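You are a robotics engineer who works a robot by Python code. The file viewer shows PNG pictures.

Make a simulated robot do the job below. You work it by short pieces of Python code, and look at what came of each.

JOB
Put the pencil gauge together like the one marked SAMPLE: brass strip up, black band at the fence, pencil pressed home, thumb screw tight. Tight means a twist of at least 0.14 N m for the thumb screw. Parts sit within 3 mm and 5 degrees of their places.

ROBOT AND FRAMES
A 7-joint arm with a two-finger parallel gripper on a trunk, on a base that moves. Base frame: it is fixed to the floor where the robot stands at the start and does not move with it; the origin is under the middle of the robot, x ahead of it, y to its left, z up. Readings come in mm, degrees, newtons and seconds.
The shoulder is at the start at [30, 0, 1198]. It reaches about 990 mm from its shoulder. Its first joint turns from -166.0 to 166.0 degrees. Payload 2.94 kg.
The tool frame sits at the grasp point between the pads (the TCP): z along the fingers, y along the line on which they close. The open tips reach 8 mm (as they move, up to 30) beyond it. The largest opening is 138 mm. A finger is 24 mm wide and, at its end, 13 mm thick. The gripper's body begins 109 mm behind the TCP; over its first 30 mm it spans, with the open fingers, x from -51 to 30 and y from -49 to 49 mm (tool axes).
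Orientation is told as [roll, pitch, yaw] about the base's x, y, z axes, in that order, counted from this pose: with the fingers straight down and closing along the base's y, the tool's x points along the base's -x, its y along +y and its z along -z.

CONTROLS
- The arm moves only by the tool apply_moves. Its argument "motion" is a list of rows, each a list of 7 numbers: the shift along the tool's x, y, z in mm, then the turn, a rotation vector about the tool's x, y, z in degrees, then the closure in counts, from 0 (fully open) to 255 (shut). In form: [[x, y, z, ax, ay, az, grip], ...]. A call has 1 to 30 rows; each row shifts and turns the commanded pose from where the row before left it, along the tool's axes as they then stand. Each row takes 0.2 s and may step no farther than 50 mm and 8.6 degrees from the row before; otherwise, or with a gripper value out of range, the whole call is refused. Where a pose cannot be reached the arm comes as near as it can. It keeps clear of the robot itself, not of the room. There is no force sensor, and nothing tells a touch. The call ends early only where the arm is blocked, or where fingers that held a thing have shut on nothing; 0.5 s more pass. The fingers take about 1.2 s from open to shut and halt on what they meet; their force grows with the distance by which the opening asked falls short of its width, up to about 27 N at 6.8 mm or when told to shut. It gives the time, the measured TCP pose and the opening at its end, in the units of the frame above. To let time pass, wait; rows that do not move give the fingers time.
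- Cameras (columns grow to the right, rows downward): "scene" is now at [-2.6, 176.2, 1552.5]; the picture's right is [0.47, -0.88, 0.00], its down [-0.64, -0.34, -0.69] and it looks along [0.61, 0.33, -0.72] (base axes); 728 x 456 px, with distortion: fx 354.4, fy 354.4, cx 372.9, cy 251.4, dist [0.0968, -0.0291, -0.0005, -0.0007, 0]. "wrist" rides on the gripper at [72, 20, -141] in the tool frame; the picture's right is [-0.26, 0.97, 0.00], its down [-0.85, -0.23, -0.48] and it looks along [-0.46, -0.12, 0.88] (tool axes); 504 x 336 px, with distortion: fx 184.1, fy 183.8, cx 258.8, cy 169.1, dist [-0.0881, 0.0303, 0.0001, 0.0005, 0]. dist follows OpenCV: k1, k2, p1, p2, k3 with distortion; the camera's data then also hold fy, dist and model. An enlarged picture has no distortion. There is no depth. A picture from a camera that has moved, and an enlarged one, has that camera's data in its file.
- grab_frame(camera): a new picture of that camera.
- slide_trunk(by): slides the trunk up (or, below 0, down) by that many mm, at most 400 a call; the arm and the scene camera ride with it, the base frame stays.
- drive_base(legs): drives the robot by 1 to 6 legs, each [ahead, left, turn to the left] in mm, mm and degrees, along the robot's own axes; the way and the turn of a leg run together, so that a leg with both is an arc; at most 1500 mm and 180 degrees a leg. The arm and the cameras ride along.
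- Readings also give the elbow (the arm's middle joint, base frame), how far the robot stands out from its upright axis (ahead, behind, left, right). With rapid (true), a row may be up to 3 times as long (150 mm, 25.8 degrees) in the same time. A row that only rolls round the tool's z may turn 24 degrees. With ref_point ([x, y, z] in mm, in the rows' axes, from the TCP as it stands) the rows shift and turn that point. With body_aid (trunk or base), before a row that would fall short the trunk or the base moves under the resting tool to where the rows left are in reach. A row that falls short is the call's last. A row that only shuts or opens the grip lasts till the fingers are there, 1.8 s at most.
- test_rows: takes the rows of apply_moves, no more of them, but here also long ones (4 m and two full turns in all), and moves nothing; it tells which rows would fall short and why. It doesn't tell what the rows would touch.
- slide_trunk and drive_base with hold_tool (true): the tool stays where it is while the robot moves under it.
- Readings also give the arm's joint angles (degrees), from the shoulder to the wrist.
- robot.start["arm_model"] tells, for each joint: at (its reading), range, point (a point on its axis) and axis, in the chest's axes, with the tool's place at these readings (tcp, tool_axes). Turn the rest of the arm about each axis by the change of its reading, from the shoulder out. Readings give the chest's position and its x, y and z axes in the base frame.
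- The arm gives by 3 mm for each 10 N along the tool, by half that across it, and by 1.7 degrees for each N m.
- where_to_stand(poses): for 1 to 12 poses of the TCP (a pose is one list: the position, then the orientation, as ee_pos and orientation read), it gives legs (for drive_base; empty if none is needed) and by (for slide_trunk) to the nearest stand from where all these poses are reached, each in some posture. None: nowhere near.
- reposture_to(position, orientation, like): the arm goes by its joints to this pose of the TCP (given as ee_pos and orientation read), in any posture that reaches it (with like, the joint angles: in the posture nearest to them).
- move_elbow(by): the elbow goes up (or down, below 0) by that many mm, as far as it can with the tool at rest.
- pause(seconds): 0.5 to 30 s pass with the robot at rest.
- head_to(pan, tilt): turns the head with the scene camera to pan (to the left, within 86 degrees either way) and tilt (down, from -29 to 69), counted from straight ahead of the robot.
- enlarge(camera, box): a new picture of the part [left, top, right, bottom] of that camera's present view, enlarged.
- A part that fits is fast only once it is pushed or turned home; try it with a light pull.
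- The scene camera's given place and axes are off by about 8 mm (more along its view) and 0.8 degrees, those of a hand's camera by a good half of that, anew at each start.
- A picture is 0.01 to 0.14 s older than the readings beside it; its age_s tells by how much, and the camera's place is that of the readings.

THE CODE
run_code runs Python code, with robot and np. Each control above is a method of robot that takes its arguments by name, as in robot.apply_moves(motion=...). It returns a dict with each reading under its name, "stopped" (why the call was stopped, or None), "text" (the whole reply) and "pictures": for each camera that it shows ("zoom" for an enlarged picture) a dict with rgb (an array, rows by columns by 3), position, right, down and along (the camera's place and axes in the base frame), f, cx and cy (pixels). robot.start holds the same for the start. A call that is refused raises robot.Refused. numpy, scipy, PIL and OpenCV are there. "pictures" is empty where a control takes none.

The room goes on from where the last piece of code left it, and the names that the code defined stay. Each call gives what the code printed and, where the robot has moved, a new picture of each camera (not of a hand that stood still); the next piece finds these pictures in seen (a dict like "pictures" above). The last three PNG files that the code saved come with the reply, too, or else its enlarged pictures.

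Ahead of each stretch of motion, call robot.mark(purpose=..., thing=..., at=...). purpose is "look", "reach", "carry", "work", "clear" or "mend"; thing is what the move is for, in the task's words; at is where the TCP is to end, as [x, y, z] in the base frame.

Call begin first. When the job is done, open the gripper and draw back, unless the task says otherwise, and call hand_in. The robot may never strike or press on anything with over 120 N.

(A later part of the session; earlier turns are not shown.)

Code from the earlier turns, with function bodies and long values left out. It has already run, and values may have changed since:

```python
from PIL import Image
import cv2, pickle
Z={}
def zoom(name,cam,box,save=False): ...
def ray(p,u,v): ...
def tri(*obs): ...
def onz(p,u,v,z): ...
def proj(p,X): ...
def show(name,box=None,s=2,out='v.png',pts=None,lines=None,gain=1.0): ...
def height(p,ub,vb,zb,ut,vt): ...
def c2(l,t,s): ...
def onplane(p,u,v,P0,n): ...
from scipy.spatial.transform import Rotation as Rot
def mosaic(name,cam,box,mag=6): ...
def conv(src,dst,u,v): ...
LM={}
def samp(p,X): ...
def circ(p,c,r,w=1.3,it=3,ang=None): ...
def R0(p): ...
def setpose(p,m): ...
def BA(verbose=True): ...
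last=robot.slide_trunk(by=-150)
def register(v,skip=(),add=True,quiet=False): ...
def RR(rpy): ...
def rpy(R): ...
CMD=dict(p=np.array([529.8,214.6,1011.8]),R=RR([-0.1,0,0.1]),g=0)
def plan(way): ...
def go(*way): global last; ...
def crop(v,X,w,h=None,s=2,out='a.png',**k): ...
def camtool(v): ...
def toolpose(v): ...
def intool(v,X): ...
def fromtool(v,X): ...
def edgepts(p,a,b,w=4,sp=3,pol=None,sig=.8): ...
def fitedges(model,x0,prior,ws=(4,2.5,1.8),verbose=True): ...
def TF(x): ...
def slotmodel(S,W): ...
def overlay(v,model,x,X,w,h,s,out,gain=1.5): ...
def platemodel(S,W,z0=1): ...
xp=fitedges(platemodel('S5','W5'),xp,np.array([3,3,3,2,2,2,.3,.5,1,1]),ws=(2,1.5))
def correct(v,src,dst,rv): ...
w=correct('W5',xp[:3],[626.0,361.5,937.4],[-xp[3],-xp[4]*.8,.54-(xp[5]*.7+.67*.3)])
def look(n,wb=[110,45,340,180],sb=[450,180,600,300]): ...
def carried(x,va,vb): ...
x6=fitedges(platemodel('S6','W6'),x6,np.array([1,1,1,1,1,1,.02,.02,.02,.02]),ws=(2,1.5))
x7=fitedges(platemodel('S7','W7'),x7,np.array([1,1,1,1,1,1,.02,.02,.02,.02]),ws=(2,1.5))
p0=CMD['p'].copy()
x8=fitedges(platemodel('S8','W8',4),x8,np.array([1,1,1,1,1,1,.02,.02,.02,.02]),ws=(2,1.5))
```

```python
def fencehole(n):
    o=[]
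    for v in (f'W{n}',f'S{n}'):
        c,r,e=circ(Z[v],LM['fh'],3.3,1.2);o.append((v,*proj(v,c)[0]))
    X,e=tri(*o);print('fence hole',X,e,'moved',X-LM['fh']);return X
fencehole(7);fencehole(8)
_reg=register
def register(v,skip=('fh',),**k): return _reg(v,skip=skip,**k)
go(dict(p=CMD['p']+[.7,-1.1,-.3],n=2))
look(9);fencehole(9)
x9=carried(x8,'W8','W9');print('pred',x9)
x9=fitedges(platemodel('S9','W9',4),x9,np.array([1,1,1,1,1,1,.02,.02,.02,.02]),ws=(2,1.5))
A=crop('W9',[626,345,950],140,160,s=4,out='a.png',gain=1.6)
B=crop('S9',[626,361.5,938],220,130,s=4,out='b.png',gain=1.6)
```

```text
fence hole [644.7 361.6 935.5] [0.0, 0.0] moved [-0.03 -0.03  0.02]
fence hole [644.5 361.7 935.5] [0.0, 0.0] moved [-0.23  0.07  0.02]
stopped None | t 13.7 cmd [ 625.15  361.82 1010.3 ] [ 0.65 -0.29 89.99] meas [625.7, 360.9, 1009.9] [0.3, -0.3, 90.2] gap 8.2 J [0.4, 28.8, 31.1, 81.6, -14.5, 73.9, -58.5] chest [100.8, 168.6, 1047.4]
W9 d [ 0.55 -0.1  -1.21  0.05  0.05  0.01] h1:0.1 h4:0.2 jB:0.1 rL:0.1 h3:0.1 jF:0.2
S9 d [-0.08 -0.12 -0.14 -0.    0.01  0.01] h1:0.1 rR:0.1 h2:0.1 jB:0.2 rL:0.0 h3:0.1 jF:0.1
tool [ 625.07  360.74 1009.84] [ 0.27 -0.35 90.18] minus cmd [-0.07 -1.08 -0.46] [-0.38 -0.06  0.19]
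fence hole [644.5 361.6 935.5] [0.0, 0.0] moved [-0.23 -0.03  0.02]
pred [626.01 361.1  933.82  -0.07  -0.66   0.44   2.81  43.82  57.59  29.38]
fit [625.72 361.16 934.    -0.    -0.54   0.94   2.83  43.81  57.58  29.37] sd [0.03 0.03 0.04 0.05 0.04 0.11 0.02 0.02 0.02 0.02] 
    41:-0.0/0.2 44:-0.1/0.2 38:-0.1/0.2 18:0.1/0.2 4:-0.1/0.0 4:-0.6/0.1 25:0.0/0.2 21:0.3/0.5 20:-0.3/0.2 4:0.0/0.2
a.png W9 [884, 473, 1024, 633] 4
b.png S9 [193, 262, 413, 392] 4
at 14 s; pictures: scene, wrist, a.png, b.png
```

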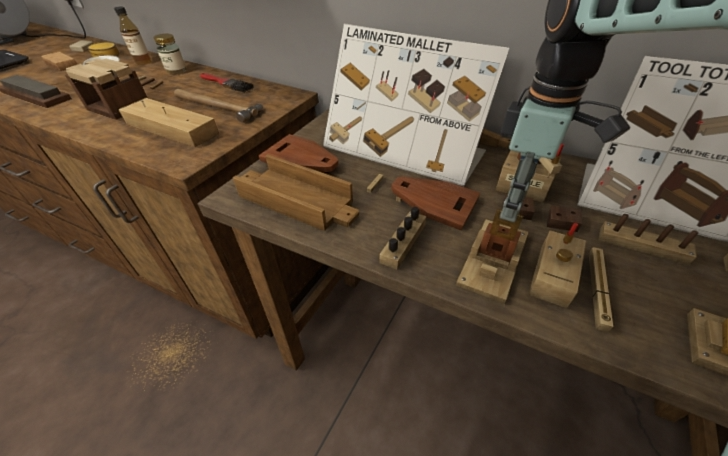

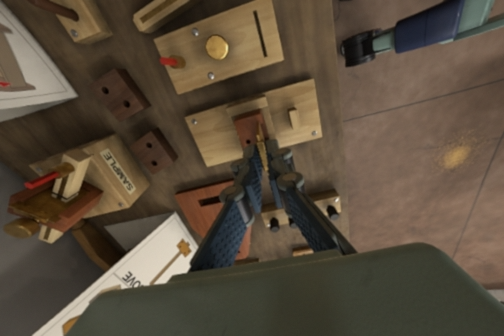

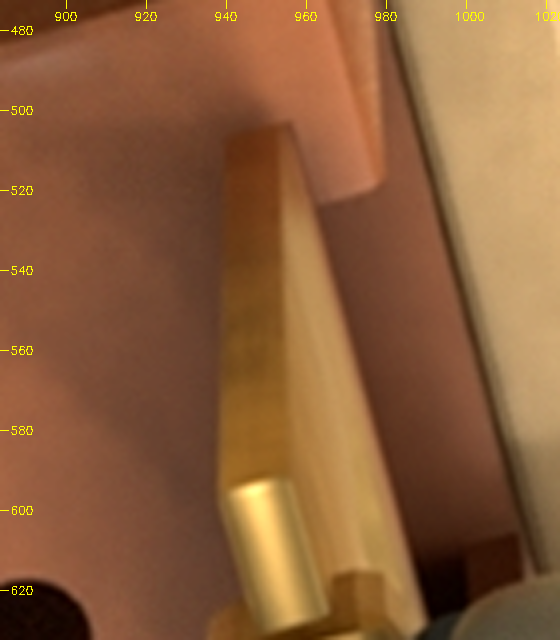

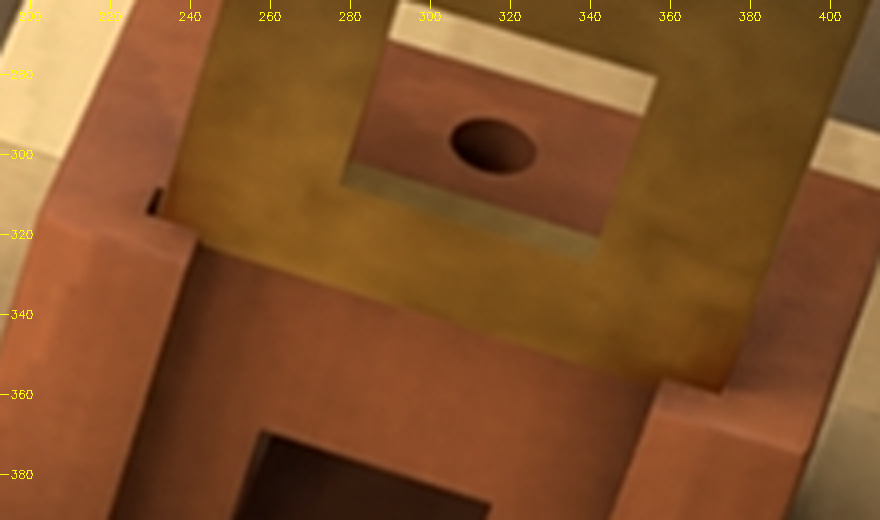

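```python
p0=CMD['p'].copy();tgt=p0+[.6,.2,-49.5]
robot.mark(purpose='work',thing='brass face plate',at=tgt.round(1).tolist())
go(dict(p=p0+[.5,.2,-7],o=[1.0,-.29,90.0],n=2))
if last['ee_pos'][2]-CMD['p'][2]<1.8:
    go(dict(p=p0+[.6,.2,-44],n=6),dict(p=tgt,n=2))
look(10);fencehole(10)
x10=carried(x9,'W9','W10');print('pred',x10)
A=crop('W10',[626,345,940],240,240,s=3,out='a.png',gain=1.6)
B=crop('S10',[626,361.5,915],280,280,s=3,out='b.png',gain=1.8)
```

```text
stopped None | t 14.6 cmd [ 625.65  362.02 1003.3 ] [ 1.   -0.29 90.  ] meas [626.0, 362.3, 1004.0] [0.9, -0.5, 90.3] gap 8.2 J [0.4, 29.5, 31.1, 81.7, -14.4, 73.6, -58.5] chest [100.8, 168.5, 1047.4]
stopped None | t 16.4 cmd [625.75 362.02 960.8 ] [ 1.   -0.29 90.  ] meas [625.8, 362.7, 962.1] [0.8, -0.5, 90.3] gap 8.2 J [0.0, 31.5, 30.2, 85.7, -15.6, 67.8, -57.6] chest [100.5, 168.5, 1047.5]
W10 d [ 0.78 -0.02 -0.28 -0.01  0.04  0.02] jB:0.1 rL:0.0 h3:0.1 jF:0.0
S10 d [-0.07 -0.17 -0.04 -0.01  0.01  0.  ] h1:0.1 rR:0.2 h2:0.1 jB:0.2 rL:0.1 h3:0.1 jF:0.1
tool [624.9  361.92 961.87] [ 0.82 -0.4  90.19] minus cmd [-0.85 -0.1   1.06] [-0.18 -0.11  0.19]
fence hole [644.2 361.9 937. ] [0.4, 0.4] moved [-0.53  0.27  1.52]
pred [624.82 362.41 886.02   0.05   0.     0.96   2.83  43.81  57.58  29.37]
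a.png W10 [829, 494, 1069, 734] 3
b.png S10 [145, 240, 425, 520] 3
at 16 s; pictures: scene, wrist, a.png, b.png
```

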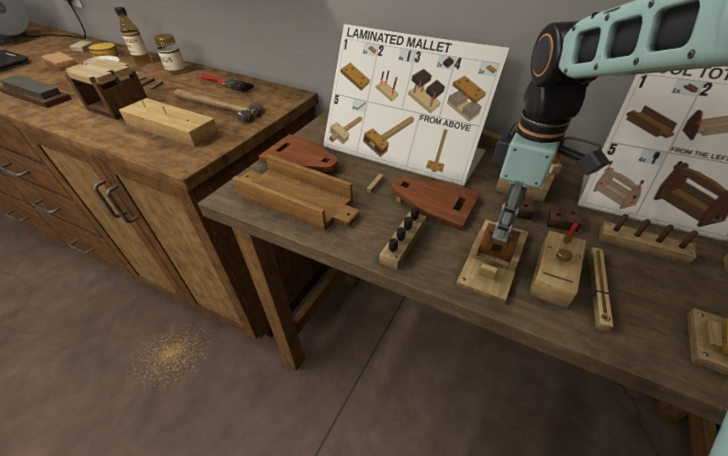

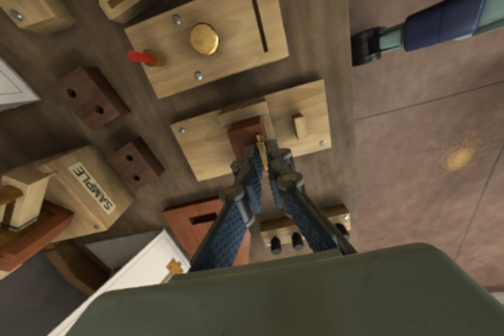

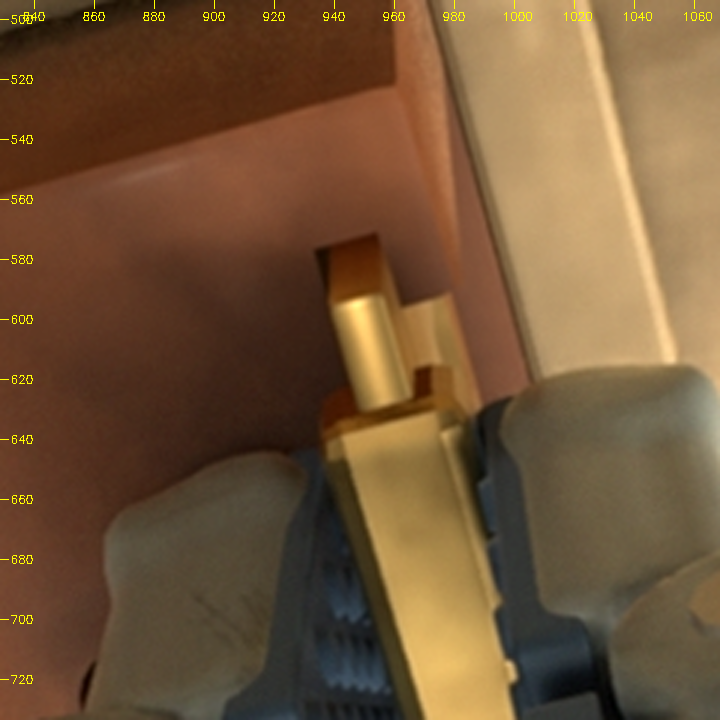

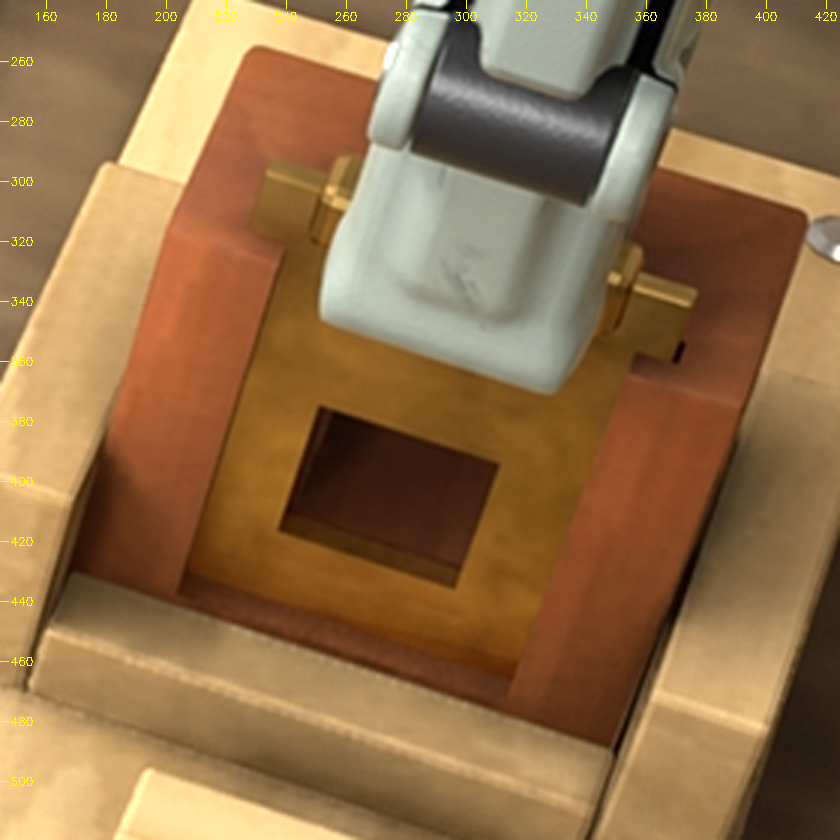

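```python
print('window',[onplane('S10',*B(*q),[623.7,361.5,900],[1,.01,0]) for q in [(319,405),(500,464),(456,589),(277,529)]])
print('plate top',tri(('W10',*A(333,305)),('S10',*B(697,291))))
A=c2(0,0,.6)
o=[]
for v in ('W0','W1','W2','W3','S0','S1','S2','S3'):
    c,r,e=circ(Z[v],[572.8,166.3,881],6.5,1.2);o.append((v,*proj(v,c)[0]));print(v,c,round(r,2),round(e,2))
BH,e=tri(*o);print(BH,e)
def ortho(v,c,yaw,xr,yr,s=6,gain=1.3):
    a=np.radians(yaw);ex=np.array([np.cos(a),np.sin(a),0]);ey=np.array([-np.sin(a),np.cos(a),0])
    xs_=np.arange(xr[0],xr[1],1/s);ys=np.arange(yr[1],yr[0],-1/s)
    im=np.clip(samp(Z[v],np.array(c)+xs_[None,:,None]*ex+ys[:,None,None]*ey)*gain,0,255).astype(np.uint8).copy()
    for x in range(int(np.ceil(xr[0]/10))*10,int(xr[1]),10):
        X=int((x-xr[0])*s);cv2.line(im,(X,0),(X,6),(255,255,0),1);cv2.putText(im,str(x),(X-8,16),0,.35,(255,255,0),1)
        cv2.circle(im,(X,int(yr[1]*s)),1,(0,255,255),-1)
    return im
Image.fromarray(np.vstack([ortho(v,BH,7.5,(-25,170),(-16,16)) for v in ('W3','W2','W1','S3')])).save('a.png')
```

```text
window [array([623.6 , 371.86, 915.05]), array([623.79, 352.66, 914.9 ]), array([623.79, 352.59, 895.91]), array([623.59, 372.01, 896.12])]
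plate top (array([626.4, 340.5, 943.2]), [0.1, 0.1])
W0 [572.34 166.03 881.  ] 6.68 0.04
W1 [572.75 166.72 881.  ] 6.79 0.08
W2 [572.46 166.78 881.  ] 6.75 0.04
W3 [573.11 166.45 881.  ] 6.88 0.0
S0 [571.85 166.58 881.  ] 6.7 0.05
S1 [571.97 166.91 881.  ] 6.76 0.04
S2 [571.68 166.96 881.  ] 6.75 0.04
S3 [571.62 166.98 881.  ] 6.74 0.04
[573.1 166.5 879.5] [0.1, 0.1, 0.0, 0.1, 0.1, 0.1, 0.0, 0.0]
at 16 s; pictures: a.png
```

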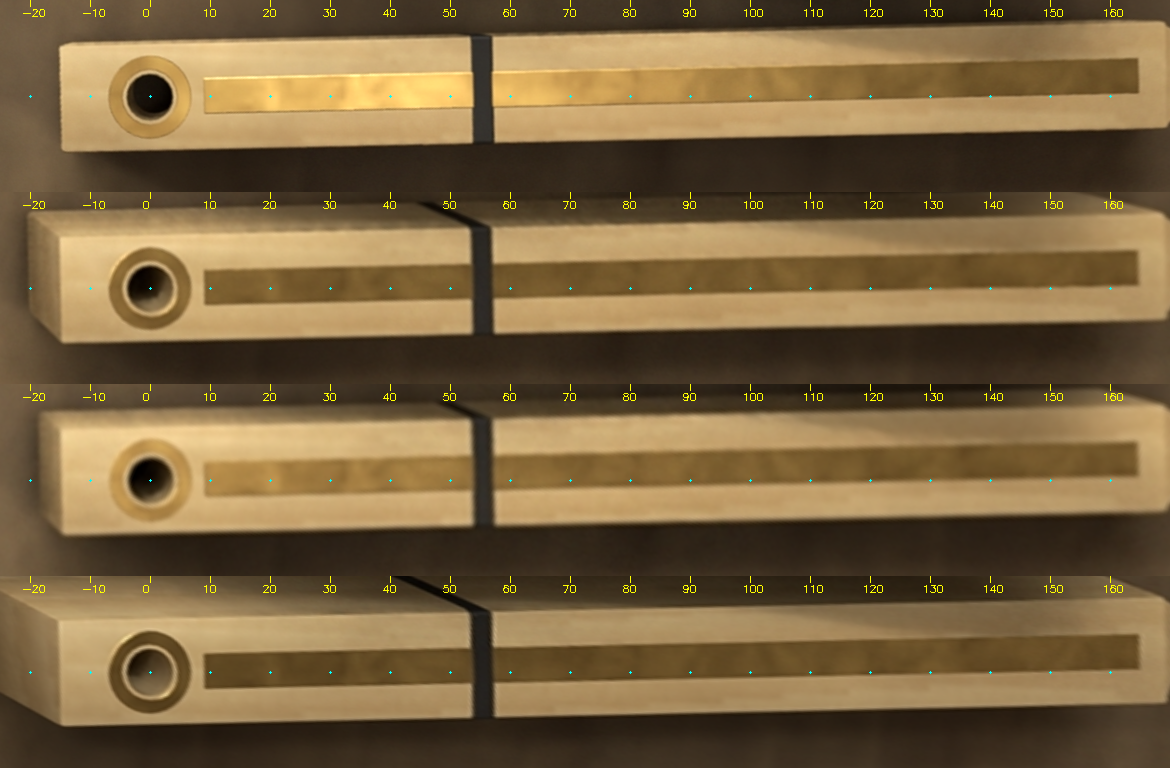

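```python
mosaic('W10s','wrist',[0,150,110,260]);setpose(Z['W10s'],Z['W10']['m'])
c0=np.array([902.35,352.65,972.0]);yaw=35.6
rows=[]
for z in (972.0,992.9):
    c0[2]=z
    rows.append(np.hstack([ortho(v,c0,yaw,(-12,22),(-33,33),s=8,gain=1.9) for v in ('S0','S1','S3s','W1')]))
Image.fromarray(np.vstack(rows)).save('a.png')
```

```text
at 16 s; pictures: a.png
```

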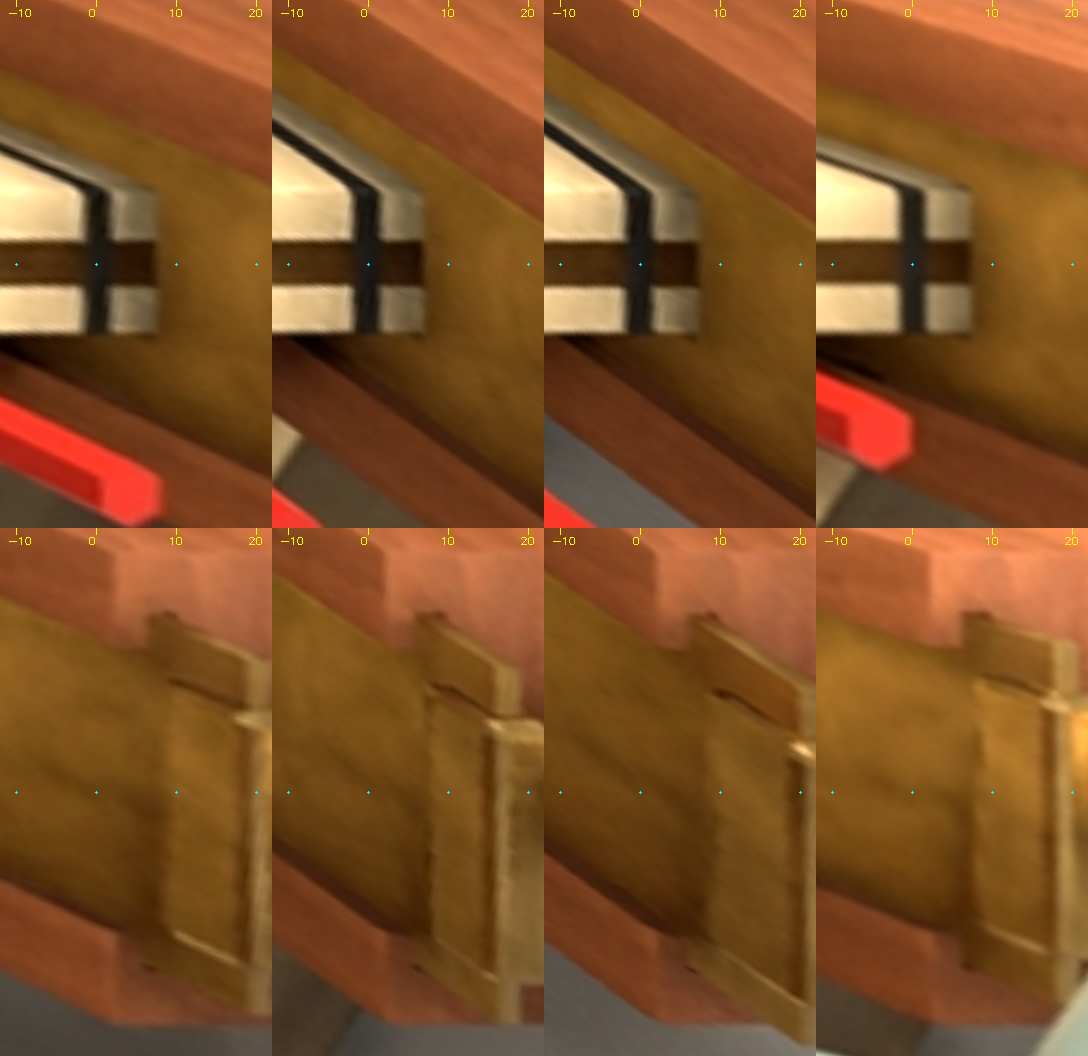

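```python
p0=CMD['p'].copy()
robot.mark(purpose='clear',thing='brass face plate',at=(p0+[0,0,25]).round(1).tolist())
go(dict(g=226),dict(p=p0+[0,0,10]),dict(p=p0+[0,-4,25],g=194))
yb=8.72;eb=np.array([np.cos(np.radians(yb)),np.sin(np.radians(yb)),0])
G0=BH+32*eb;G0[2]=865.7
tgt=G0-RR([0,0,yb])@np.array([-.2,-.65,25.6])+[0,.4,.7];print(tgt)
robot.mark(purpose='reach',thing='beam with brass strip',at=tgt.round(1).tolist())
go(dict(p=[620,315,1000],o=[.5,0,67]),dict(p=[608,205,985],o=[0,0,22]),dict(p=tgt+[0,4,62],o=[0,0,yb]),dict(p=tgt+[0,0,28]),dict(p=tgt+[0,0,8]),dict(p=tgt))
look(11,wb=[150,60,420,260],sb=[470,200,690,350])
print(fromtool('W11',[-.2,-.65,25.6]),G0)
```

```text
stopped None | t 17.8 cmd [625.75 358.02 985.8 ] [ 1.   -0.29 90.  ] meas [626.3, 360.1, 983.0] [0.8, -0.4, 90.4] gap 33.0 J [0.4, 30.2, 30.5, 83.9, -14.9, 70.7, -58.4] chest [100.8, 168.6, 1047.4]
[604.43 172.36 892.  ]
stopped None | t 21.1 cmd [604.43 172.36 892.  ] [0.   0.   8.72] meas [603.5, 171.0, 890.0] [0.0, 0.0, 8.9] gap 33.0 J [8.2, 25.1, 10.4, 104.8, -5.7, 50.5, -4.0] chest [100.7, 168.6, 1047.4]
W11 no landmarks
S11 d [ 0.09 -0.13  0.06  0.01  0.01  0.01] h1:0.1 rR:0.1 h2:0.0 dL:0.1 jB:0.1 rL:0.2 h3:0.0
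tool [604.63 170.   888.39] [-0.    0.06  8.85] minus cmd [ 0.2  -2.36 -3.61] [-0.    0.06  0.13]
[604.9  169.38 862.79] [604.73 171.35 865.7 ]
at 21 s; pictures: scene, wrist, 349_zoom.png, 350_zoom.png, 351_zoom.png
```

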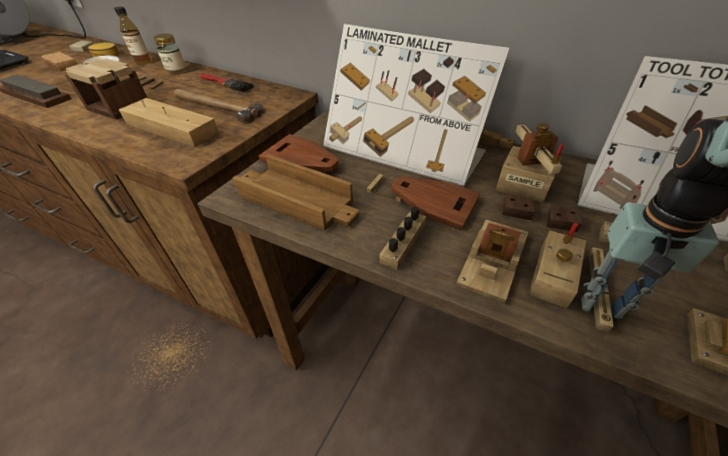

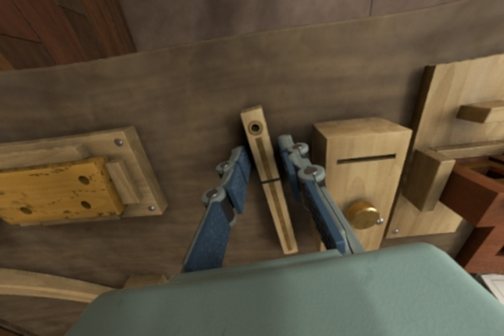

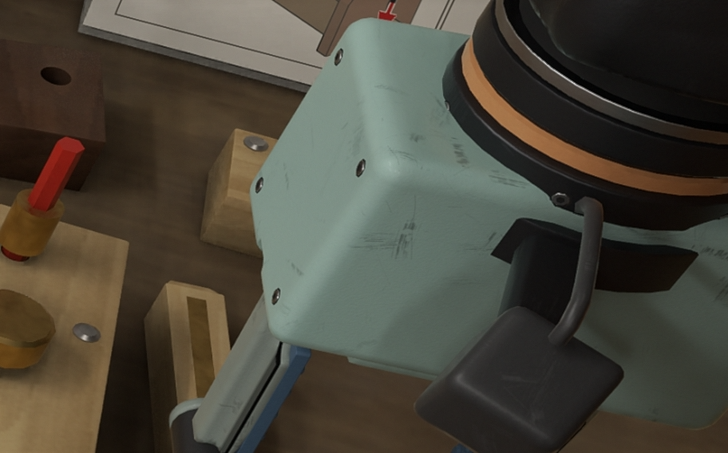

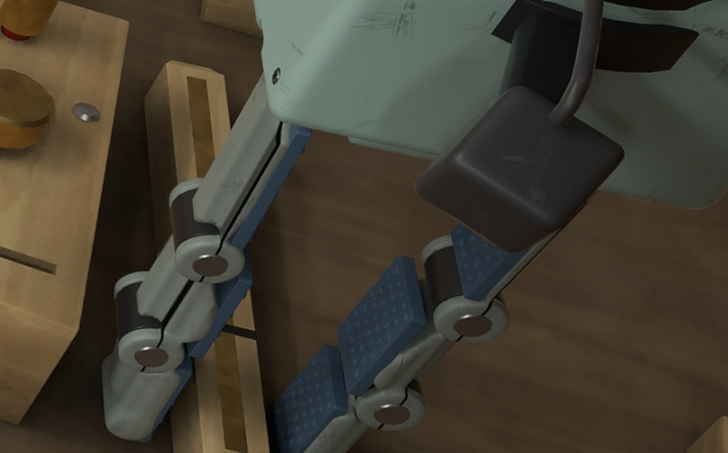

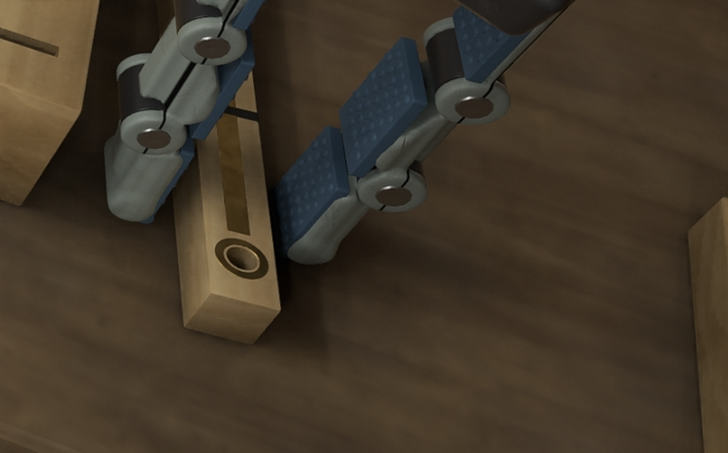

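```python
mosaic('W11','wrist',[100,95,420,258]);register('W11')
print(fromtool('W11',[-.2,-.65,25.6]),G0,rpy(toolpose('W11')[1]))
print(circ(Z['W11'],BH,6.8,1.5),BH)
show('W11',None,.45,'a.png',pts=[LM[k] for k in ('mFL','mBL','jB','rL','y1','y2')]+[BH])
```

```text
W11 d [ 0.51 -0.08 -1.32 -0.   -0.   -0.05] mFL:1.9 mBL:0.3
[604.26 169.95 863.91] [604.73 171.35 865.7 ] [-0.02  0.07  8.89]
(array([573.46, 166.02, 879.5 ]), np.float64(6.808832093133481), 0.024579402868323275) [573.1 166.5 879.5]
at 21 s; pictures: a.png
```

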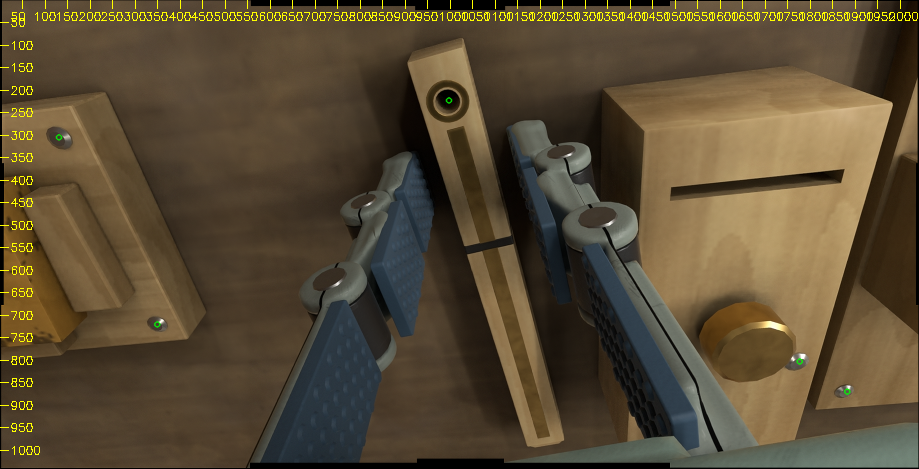

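```python
tgt=CMD['p']+[0,.8,1.2]
robot.mark(purpose='reach',thing='beam with brass strip',at=tgt.round(1).tolist())
go(dict(p=tgt,g=215),dict(g=255))
look(12,wb=[100,95,420,258],sb=[470,200,690,350])
print(fromtool('W12',[-.2,-.65,25.6]),G0)
print(circ(Z['W12'],BH,6.8,1.5),circ(Z['S12'],BH,6.8,1.5))
Image.fromarray(np.vstack([ortho(v,BH,yb,(-20,180),(-14,14)) for v in ('W3','W12','S12')])).save('a.png')
```

```text
stopped None | t 21.7 cmd [604.43 173.16 893.2 ] [0.   0.   8.72] meas [604.7, 173.1, 891.4] [0.0, 0.0, 8.9] gap 18.0 J [8.0, 25.1, 10.5, 104.7, -5.7, 50.7, -3.9] chest [100.8, 168.6, 1047.4]
W12 d [ 0.09 -0.05 -0.37 -0.09  0.06  0.  ] jB:0.2 rL:0.2 mFL:0.1 mBL:0.2
S12 d [ 0.16 -0.11  0.05  0.    0.01  0.01] h1:0.1 rR:0.0 h2:0.0 dL:0.2 jB:0.2 rL:0.1 h3:0.1
tool [603.89 171.99 890.77] [-0.02 -0.08  8.98] minus cmd [-0.54 -1.17 -2.43] [-0.02 -0.08  0.26]
[604.23 171.37 865.17] [604.73 171.35 865.7 ]
(array([573.03, 166.57, 879.5 ]), np.float64(6.829855248140584), 0.021618775519206324) (array([573.28, 166.76, 879.5 ]), np.float64(6.749717415259964), 0.05336328085660469)
at 22 s; pictures: scene, wrist, a.png
```

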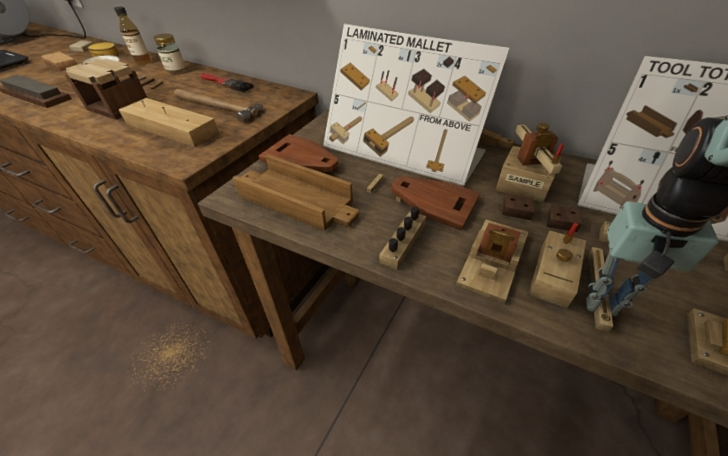

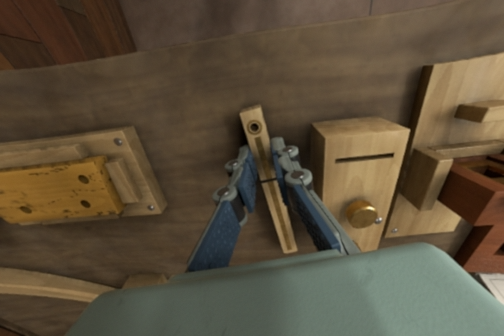

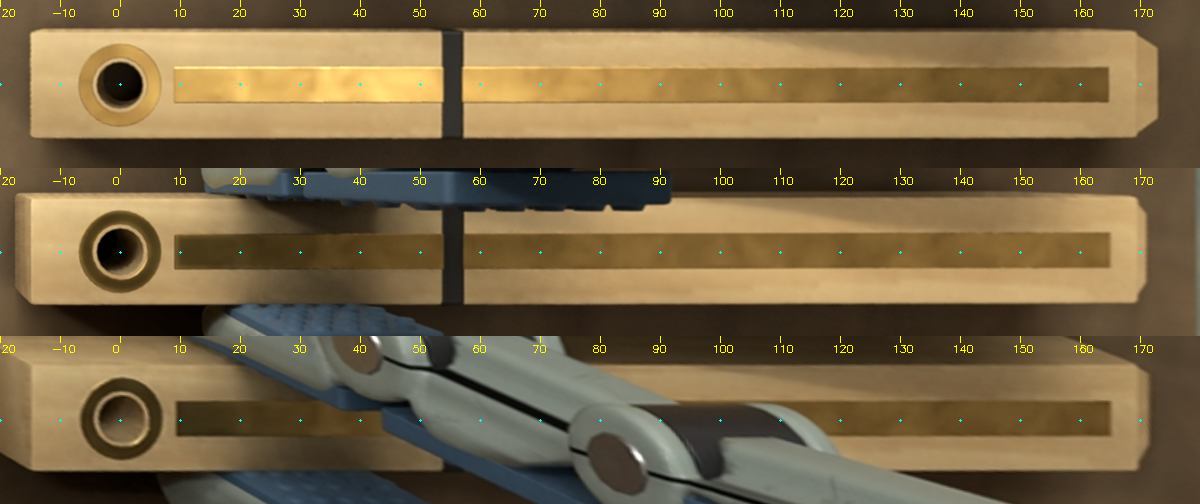

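```python
def beammodel(spec):
    def m(x):
        T=TF(x);L=[]
        for v,(a,b,ends) in spec.items():
            for lo,hi in ((11,51),(60,110),(110,163)):
                lo,hi=max(lo,a),min(hi,b)
                if hi-lo>5:
                    L+=[(v,(lo,2.9,0),(hi,2.9,0)),(v,(lo,-2.9,0),(hi,-2.9,0))]
            if 'n' in ends:L+=[(v,(9,2.3,0),(9,-2.3,0))]
            if 'f' in ends:L+=[(v,(164.85,2.3,0),(164.85,-2.3,0))]
            if 'b' in ends:L+=[(v,(53.75,-3.6,.05),(53.75,-8,.05)),(v,(57.15,-3.6,.05),(57.15,-8,.05))]
            if 'r' in ends:
                for t in np.radians(np.arange(0,360,45)):
                    L+=[(v,(6.87*np.cos(t-.15),6.87*np.sin(t-.15),0),(6.87*np.cos(t+.15),6.87*np.sin(t+.15),0))]
        return [(v,T(a),T(b)) for v,a,b in L]
    return m
b3=fitedges(beammodel({'W3':(0,170,'nfbr'),'S3':(0,170,'nfbr'),'W2':(0,170,'nfbr')}),np.r_[BH,0,0,yb],np.array([2,2,2,.3,1,1]))
b12=fitedges(beammodel({'W12':(0,170,'nfbr'),'S12':(125,170,'nfr')}),np.r_[BH,0,0,yb],np.array([2,2,2,.3,1,1]))
b12w=fitedges(beammodel({'W12':(0,170,'nfbr')}),b12,np.array([2,2,2,.3,1,1]))
z0=CMD['p'][2];tgt=np.array([473,361.5,z0+39])
robot.mark(purpose='carry',thing='beam with brass strip',at=tgt.round(1).tolist())
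go(dict(p=CMD['p']+[0,0,8]),dict(p=[600,173,z0+26]),dict(p=[560,173,z0+56],o=[0,0,6]),dict(p=[490,196,z0+68],o=[0,0,3]),dict(p=[468,250,z0+70],o=[0,0,1]),dict(p=[466,330,z0+60],o=[0,0,.5]),dict(p=[468,355,z0+48]),dict(p=tgt))
look(13,wb=[150,95,360,258],sb=[400,180,630,330])
b13=carried(b12,'W12','W13');print('pred',b13)
b13w=fitedges(beammodel({'W13':(0,170,'nfbr')}),b13,np.array([2,2,2,.3,1,1]))
A=crop('W13',[600,361.5,905],400,260,s=2.5,out='a.png',gain=1.5)
```

```text
fit [572.99 166.55 879.58  -1.17   0.1    8.64] sd [0.02 0.01 0.04 0.27 0.02 0.01] 
    59:-0.4/0.1 59:-0.3/0.7 73:0.8/0.7 74:0.9/0.7 71:-0.1/0.3 72:-0.0/0.3 8:0.3/0.1 7:-0.5/0.1 8:0.4/0.0 8:-0.5/0.0 3:0.7/0.2 3:-0.0/0.2 3:-0.5/0.2 3:-0.4/0.3 3:0.5/0.2 2:1.2/0.0 2:1.6/0.0 3:1.2/0.2 35:-0.1/0.0 35:0.1/0.1 39:-0.0/0.1 39:0.1/0.1 37:-0.0/0.1 37:0.1/0.1 6:-0.0/0.1 5:-0.6/0.1 5:0.5/0.1 5:0.0/0.1 2:-0.2/0.0 2:-0.2/0.1 2:-0.4/0.2 2:-1.0/0.1 2:0.0/0.2 2:0.3/0.1 2:-0.3/0.1 2:-0.4/0.0 41:0.0/0.1 41:0.2/0.1 45:-0.3/0.1 45:-0.2/0.1 42:-0.2/0.1 42:-0.2/0.1 5:-0.1/0.1 4:-0.4/0.1 4:0.5/0.1 4:0.2/0.0 2:0.1/0.0 2:-0.1/0.1 2:-0.5/0.1 2:-1.3/0.0 2:-0.2/0.3 2:0.2/0.0 2:0.0/0.0 2:-0.1/0.1
fit [572.93 166.57 879.86  -0.6    0.05   8.83] sd [0.03 0.01 0.08 0.34 0.03 0.01] 
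    78:-0.4/0.6 78:0.2/0.2 75:-0.2/0.1 74:0.3/0.1 63:-0.3/0.1 63:0.2/0.1 10:-0.0/0.1 7:-0.1/0.1 8:1.2/0.1 8:-0.0/0.0 4:0.0/0.2 4:0.3/0.2 4:0.6/0.3 4:-0.9/0.3 4:0.2/0.3 4:0.0/0.3 4:-0.2/0.2 4:-0.5/0.2 26:-0.2/0.1 26:-0.0/0.1 6:-0.3/0.1 5:-0.3/0.0 2:-0.1/0.1 2:0.9/0.2 2:0.9/0.2 2:-0.4/0.0 2:-0.2/0.0 2:-1.2/0.2 2:-1.5/0.1 2:-0.9/0.1
fit [572.82 166.59 880.16  -0.59   0.12   8.82] sd [0.06 0.01 0.17 0.27 0.05 0.01] 
    78:-0.3/0.6 78:0.2/0.2 75:-0.2/0.1 74:0.3/0.1 63:-0.3/0.1 63:0.2/0.1 10:-0.2/0.1 7:-0.1/0.1 8:1.4/0.0 8:0.2/0.0 4:0.2/0.2 4:0.4/0.2 4:0.5/0.3 4:-1.1/0.3 4:-0.1/0.3 4:-0.2/0.3 4:-0.3/0.2 4:-0.4/0.2
stopped None | t 25.1 cmd [473.  361.5 932.2] [0.  0.  0.5] meas [473.5, 363.0, 931.9] [0.3, 0.2, 0.3] gap 18.0 J [-8.9, 11.3, 22.5, 118.1, -5.1, 51.5, 33.9] chest [100.8, 168.5, 1047.4]
W13 no landmarks
S13 d [ 0.01 -0.07  0.    0.01  0.01  0.02] h1:0.1 rR:0.1 h2:0.0 dL:0.1 rL:0.0
tool [473.99 363.09 930.55] [0.19 0.13 0.22] minus cmd [ 0.99  1.59 -1.65] [ 0.19  0.13 -0.28]
pred [442.52 362.49 919.75  -0.38   0.26   0.07]
fit [442.43 362.55 919.93  -0.43   0.28   0.07] sd [0.06 0.02 0.19 0.28 0.05 0.01] 
    78:-0.2/0.2 78:0.6/0.8 75:-0.3/0.1 74:0.1/0.1 63:-0.1/0.1 63:0.2/0.1 10:-0.1/0.1 7:-0.1/0.1 8:1.3/0.1 8:0.2/0.1 4:0.1/0.3 4:0.0/0.2 4:0.0/0.2 3:-1.0/0.2 4:-0.8/0.4 4:0.1/0.3 4:0.1/0.2 4:-0.1/0.2
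a.png W13 [652, 751, 1052, 1011] 2.5
at 25 s; pictures: scene, wrist, a.png
```

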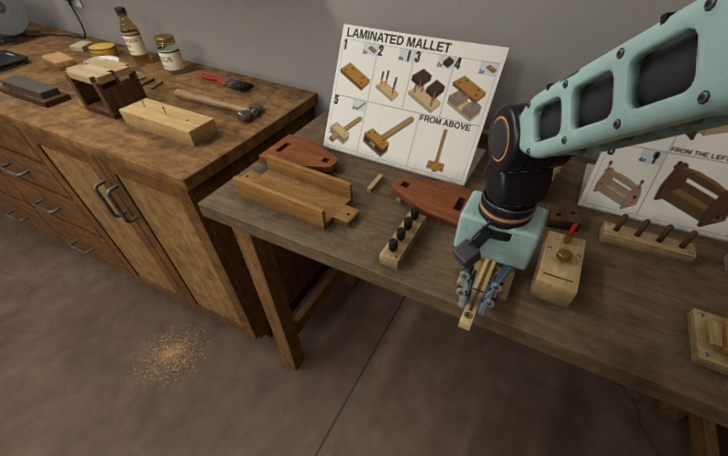

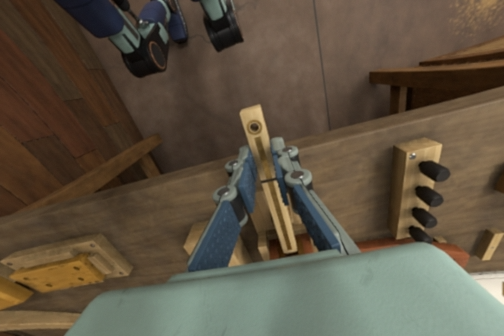

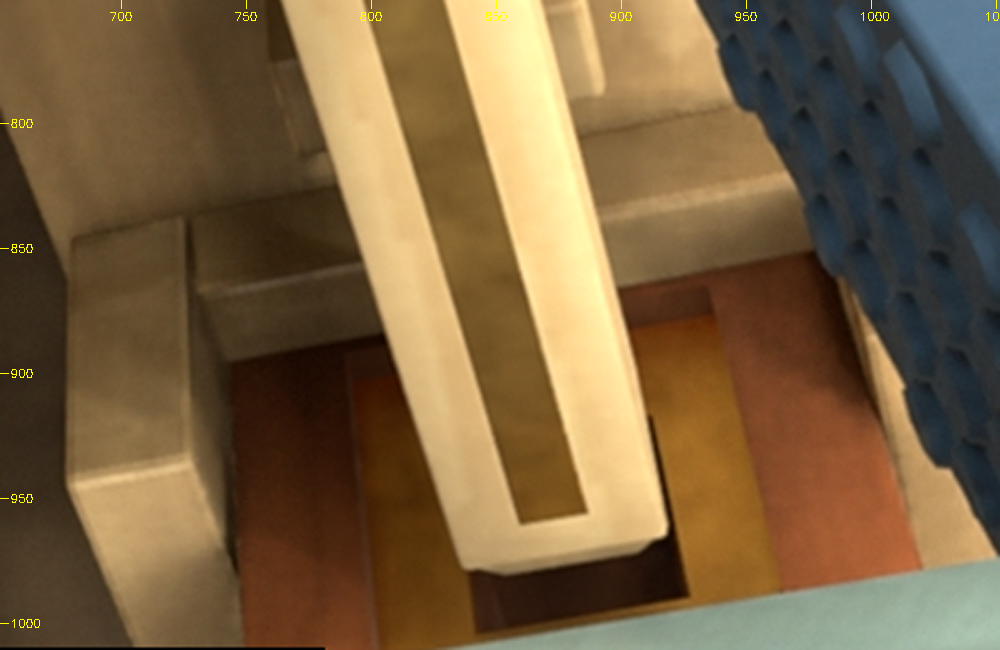

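```python
mosaic('W13w','wrist',[60,130,440,262]);register('W13w');setpose(Z['W13'],Z['W13w']['m'])
b13=carried(b12,'W12','W13');print('pred',b13, TF(b13)([169,0,0]))
b13s=fitedges(beammodel({'W13':(0,170,'nfbr'),'S13':(0,100,'nbr')}),b13,np.array([2,2,2,.3,.1,1]),verbose=False);print(b13s,TF(b13s)([169,0,0]))
print('window',[onplane('W13',*A(*q),[624.2,361.5,900],[1,.01,0]) for q in [(690,597),(476,633),(650,413)]])
print('lips',[onplane('W13',*A(*q),[620.7,361.5,900],[1,.01,0]) for q in [(712,285),(346,350)]])
```

```text
W13w d [-0.24 -0.84 -0.15  0.04 -0.04 -0.1 ] pF:0.1 mFL:0.0
pred [441.53 362.31 919.46  -0.46   0.32   0.14] [610.53 362.74 918.52]
[441.61 362.31 919.11  -0.57   0.2    0.16] [610.61 362.78 918.52]
window [array([624.09, 372.07, 915.02]), array([624.29, 352.92, 914.89]), array([624.1 , 371.95, 895.49])]
lips [array([620.51, 380.39, 885.29]), array([620.87, 344.23, 884.75])]
at 25 s; pictures: 445_zoom.png, 446_zoom.png, 447_zoom.png
```

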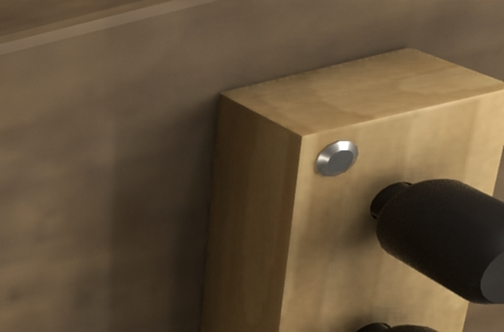

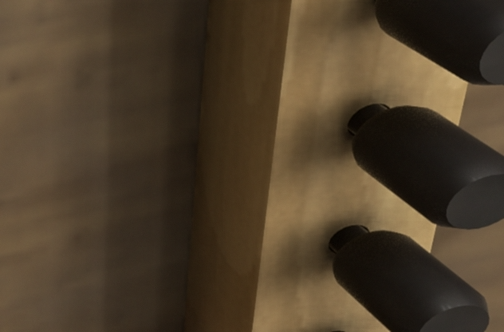

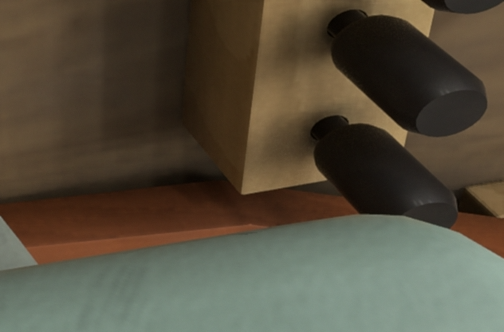

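```python
def fencemodel(vs):
    def m(x):
        T=TF(np.r_[x[:2],935.4,0,0,x[2]]);L=[]
        for v in vs: L+=[(v,(x[3],25,-.3),(x[3],-25,-.3)),(v,(5,x[4],-.3),(-20,x[4],-.3))]
        return [(v,T(a),T(b)) for v,a,b in L]
    return m
for v in ('S3','S12'):
    c=circ(Z[v],LM['fh'],3.3,1.2)[0];print(v,c);fitedges(fencemodel([v]),[c[0],c[1],.5,9.3,29.8],np.array([.01,.01,2,1,1]))
w=correct('W13',[610.6,362.76,918.3],[620.0,362.25,914.6],[0,-.25,.4]);print(w)
robot.mark(purpose='carry',thing='beam with brass strip',at=w['p'].round(1).tolist())
go(dict(p=w['p']+[-5,0,.3],o=w['o'],n=1),dict(w,n=2))
def lookbeam(n,wb=[60,110,440,262]):
    mosaic(f'W{n}','wrist',wb);register(f'W{n}')
    P,R=toolpose(f'W{n}');print('tool',P,rpy(R),'minus cmd',P-CMD['p'],rpy(R)-rpy(CMD['R']))
    b=carried(b12,'W12',f'W{n}');print('pred',b,'tip',TF(b)([169,0,-.2]))
    bw=fitedges(beammodel({f'W{n}':(0,max(52,min(170,620-b[0])),'nbr'+('f' if b[0]<457 else ''))}),b,np.array([2,2,2,.3,1,1]),verbose=False);print('slip',bw-carried(b12w,'W12',f'W{n}'))
    return b
b14=lookbeam(14)
A=crop('W14',[615,361.5,910],240,160,s=3,out='a.png',gain=1.5,lines=[[[624.2,372.0,915],[624.3,352.9,915],[624.3,352.9,895.8],[624.2,372,895.8],[624.2,372.0,915]]])
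```

```text
S3 [644.74 361.65 935.48]
fit [644.74 361.65   0.62   9.35  29.89] sd [0.01 0.01 0.1  0.03 0.04] 
    54:0.0/0.1 17:-0.0/0.1
S12 [644.18 362.08 935.48]
fit [644.18 362.08   0.49   9.44  29.9 ] sd [0.01 0.01 0.1  0.03 0.03] 
    54:-0.0/0.1 17:0.0/0.1
{'p': array([482.35, 360.03, 927.9 ]), 'o': array([-0.  , -0.25,  0.9 ])}
stopped None | t 25.9 cmd [482.35 360.03 927.9 ] [-0.   -0.25  0.9 ] meas [481.7, 361.1, 927.9] [0.0, -0.3, 0.8] gap 18.0 J [-8.8, 12.4, 22.1, 117.3, -6.1, 51.0, 33.6] chest [101.0, 168.6, 1047.4]
W14 d [ 0.01 -0.18 -0.57 -0.01 -0.02 -0.03] pF:0.0 mFL:0.0
tool [482.34 361.21 927.01] [-0.09 -0.4   0.77] minus cmd [-0.01  1.18 -0.89] [-0.09 -0.15 -0.13]
pred [450.98 360.26 915.93  -0.66  -0.27   0.62] tip [619.97 362.09 916.51]
slip [ 0.01  0.05 -0.02 -0.01  0.01 -0.02]
a.png W14 [1338, 765, 1578, 925] 3
at 26 s; pictures: scene, wrist, a.png
```

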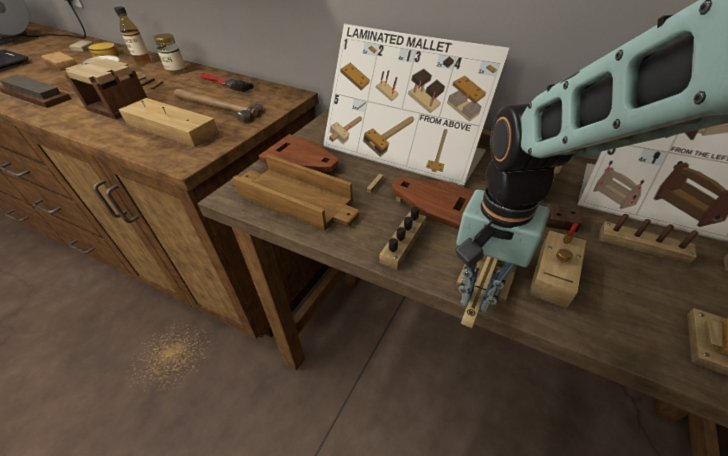

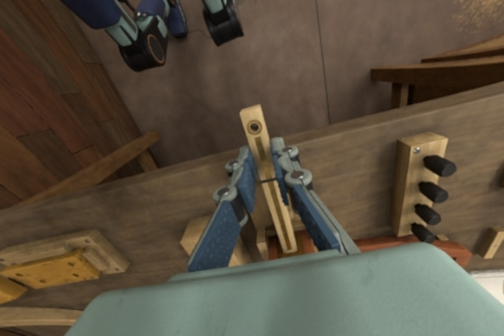

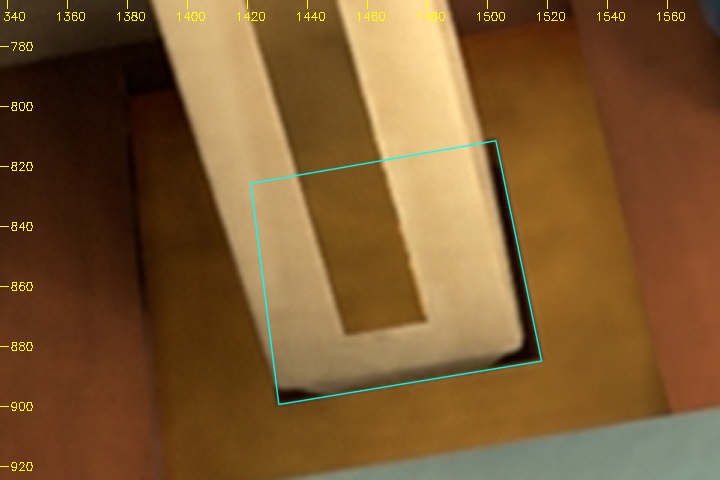

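```python
w=correct('W14',[619.97,362.09,916.5],[620.5,362.05,914.7],[0,.15,0]);print(w)
robot.mark(purpose='work',thing='beam with brass strip',at=(w['p']+[13,.1,0]).round(1).tolist())
go(dict(w,n=1),dict(p=w['p']+[13,.1,0],n=4))
b15=lookbeam(15)
A=crop('W15',[615,361.5,905],340,200,s=2.5,out='a.png',gain=1.5,lines=[[[624.2,372.0,915],[624.3,352.9,915],[624.3,352.9,895.8],[624.2,372,895.8],[624.2,372.0,915]]])
```

```text
{'p': array([482.91, 359.99, 926.46]), 'o': array([-0. , -0.1,  0.9])}
stopped None | t 27.4 cmd [495.91 360.09 926.46] [-0.  -0.1  0.9] meas [495.3, 361.9, 926.0] [0.0, -0.4, 0.8] gap 18.0 J [-8.8, 14.3, 21.6, 115.3, -6.9, 51.2, 33.3] chest [100.7, 168.6, 1047.4]
W15 d [ 0.   -0.35 -0.78 -0.01 -0.03 -0.11] pF:0.1 mFL:0.1
tool [495.58 361.26 924.6 ] [-0.11 -0.38  0.8 ] minus cmd [-0.33  1.17 -1.86] [-0.11 -0.28 -0.1 ]
pred [464.21 360.28 913.52  -0.68  -0.25   0.65] tip [633.2  362.21 914.07]
slip [-0.58  0.24  2.12 -0.4   1.33 -0.13]
a.png W15 [1275, 693, 1615, 893] 2.5
at 27 s; pictures: scene, wrist, a.png
```

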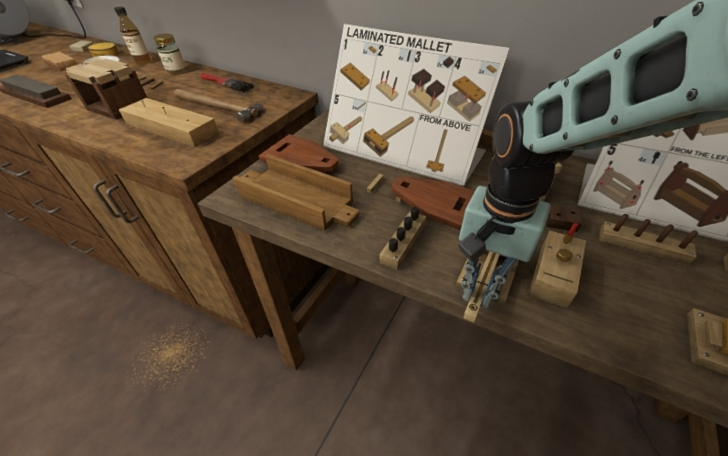

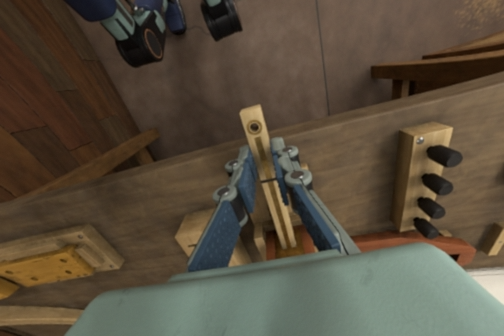

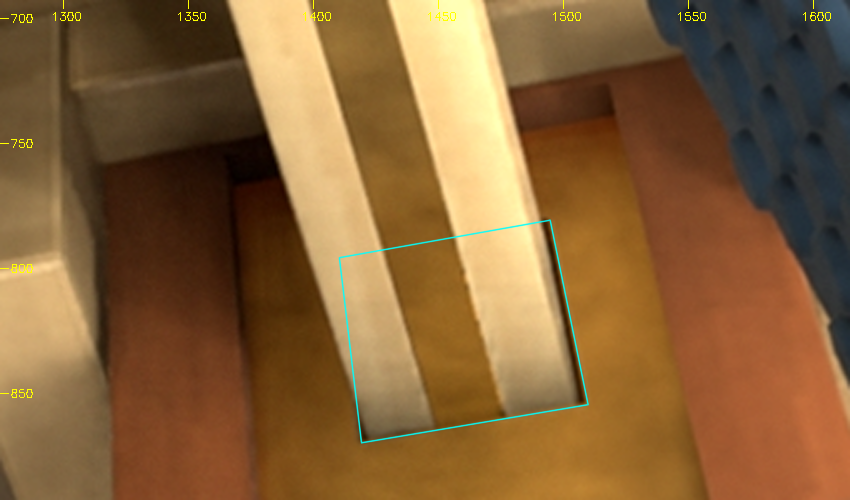

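```python
p0=CMD['p'].copy()
robot.mark(purpose='work',thing='beam with brass strip',at=(p0+[98,1,.7]).round(1).tolist())
go(dict(p=p0+[6,.2,.7],o=[0,0,.82],n=1),dict(p=p0+[45,.5,.7],n=6))
b16=lookbeam(16,wb=[30,90,470,262])
A=crop('W16',[615,361.5,910],400,280,s=2,out='a.png',gain=1.5,lines=[[[624.2,372.0,915],[624.3,352.9,915],[624.3,352.9,895.8],[624.2,372,895.8],[624.2,372.0,915]]])
```

```text
stopped None | t 29.1 cmd [540.91 360.59 927.16] [0.   0.   0.82] meas [541.8, 361.6, 926.7] [0.2, -0.1, 0.8] gap 18.0 J [-6.1, 20.5, 22.9, 106.7, -9.6, 54.6, 32.6] chest [100.9, 168.6, 1047.4]
W16 d [ 0.26  0.32 -0.8   0.   -0.05 -0.05] mFL:0.2 y1:0.2 jF:0.1 mBL:0.1
tool [541.78 361.63 925.39] [-0.13 -0.1   0.75] minus cmd [ 0.87  1.04 -1.77] [-0.13 -0.1  -0.07]
pred [510.36 360.68 914.47  -0.7    0.03   0.61] tip [679.35 362.46 914.17]
slip [-0.36  0.15  1.36 -0.2   0.96 -0.07]
a.png W16 [1383, 634, 1783, 914] 2
at 29 s; pictures: scene, wrist, a.png
```

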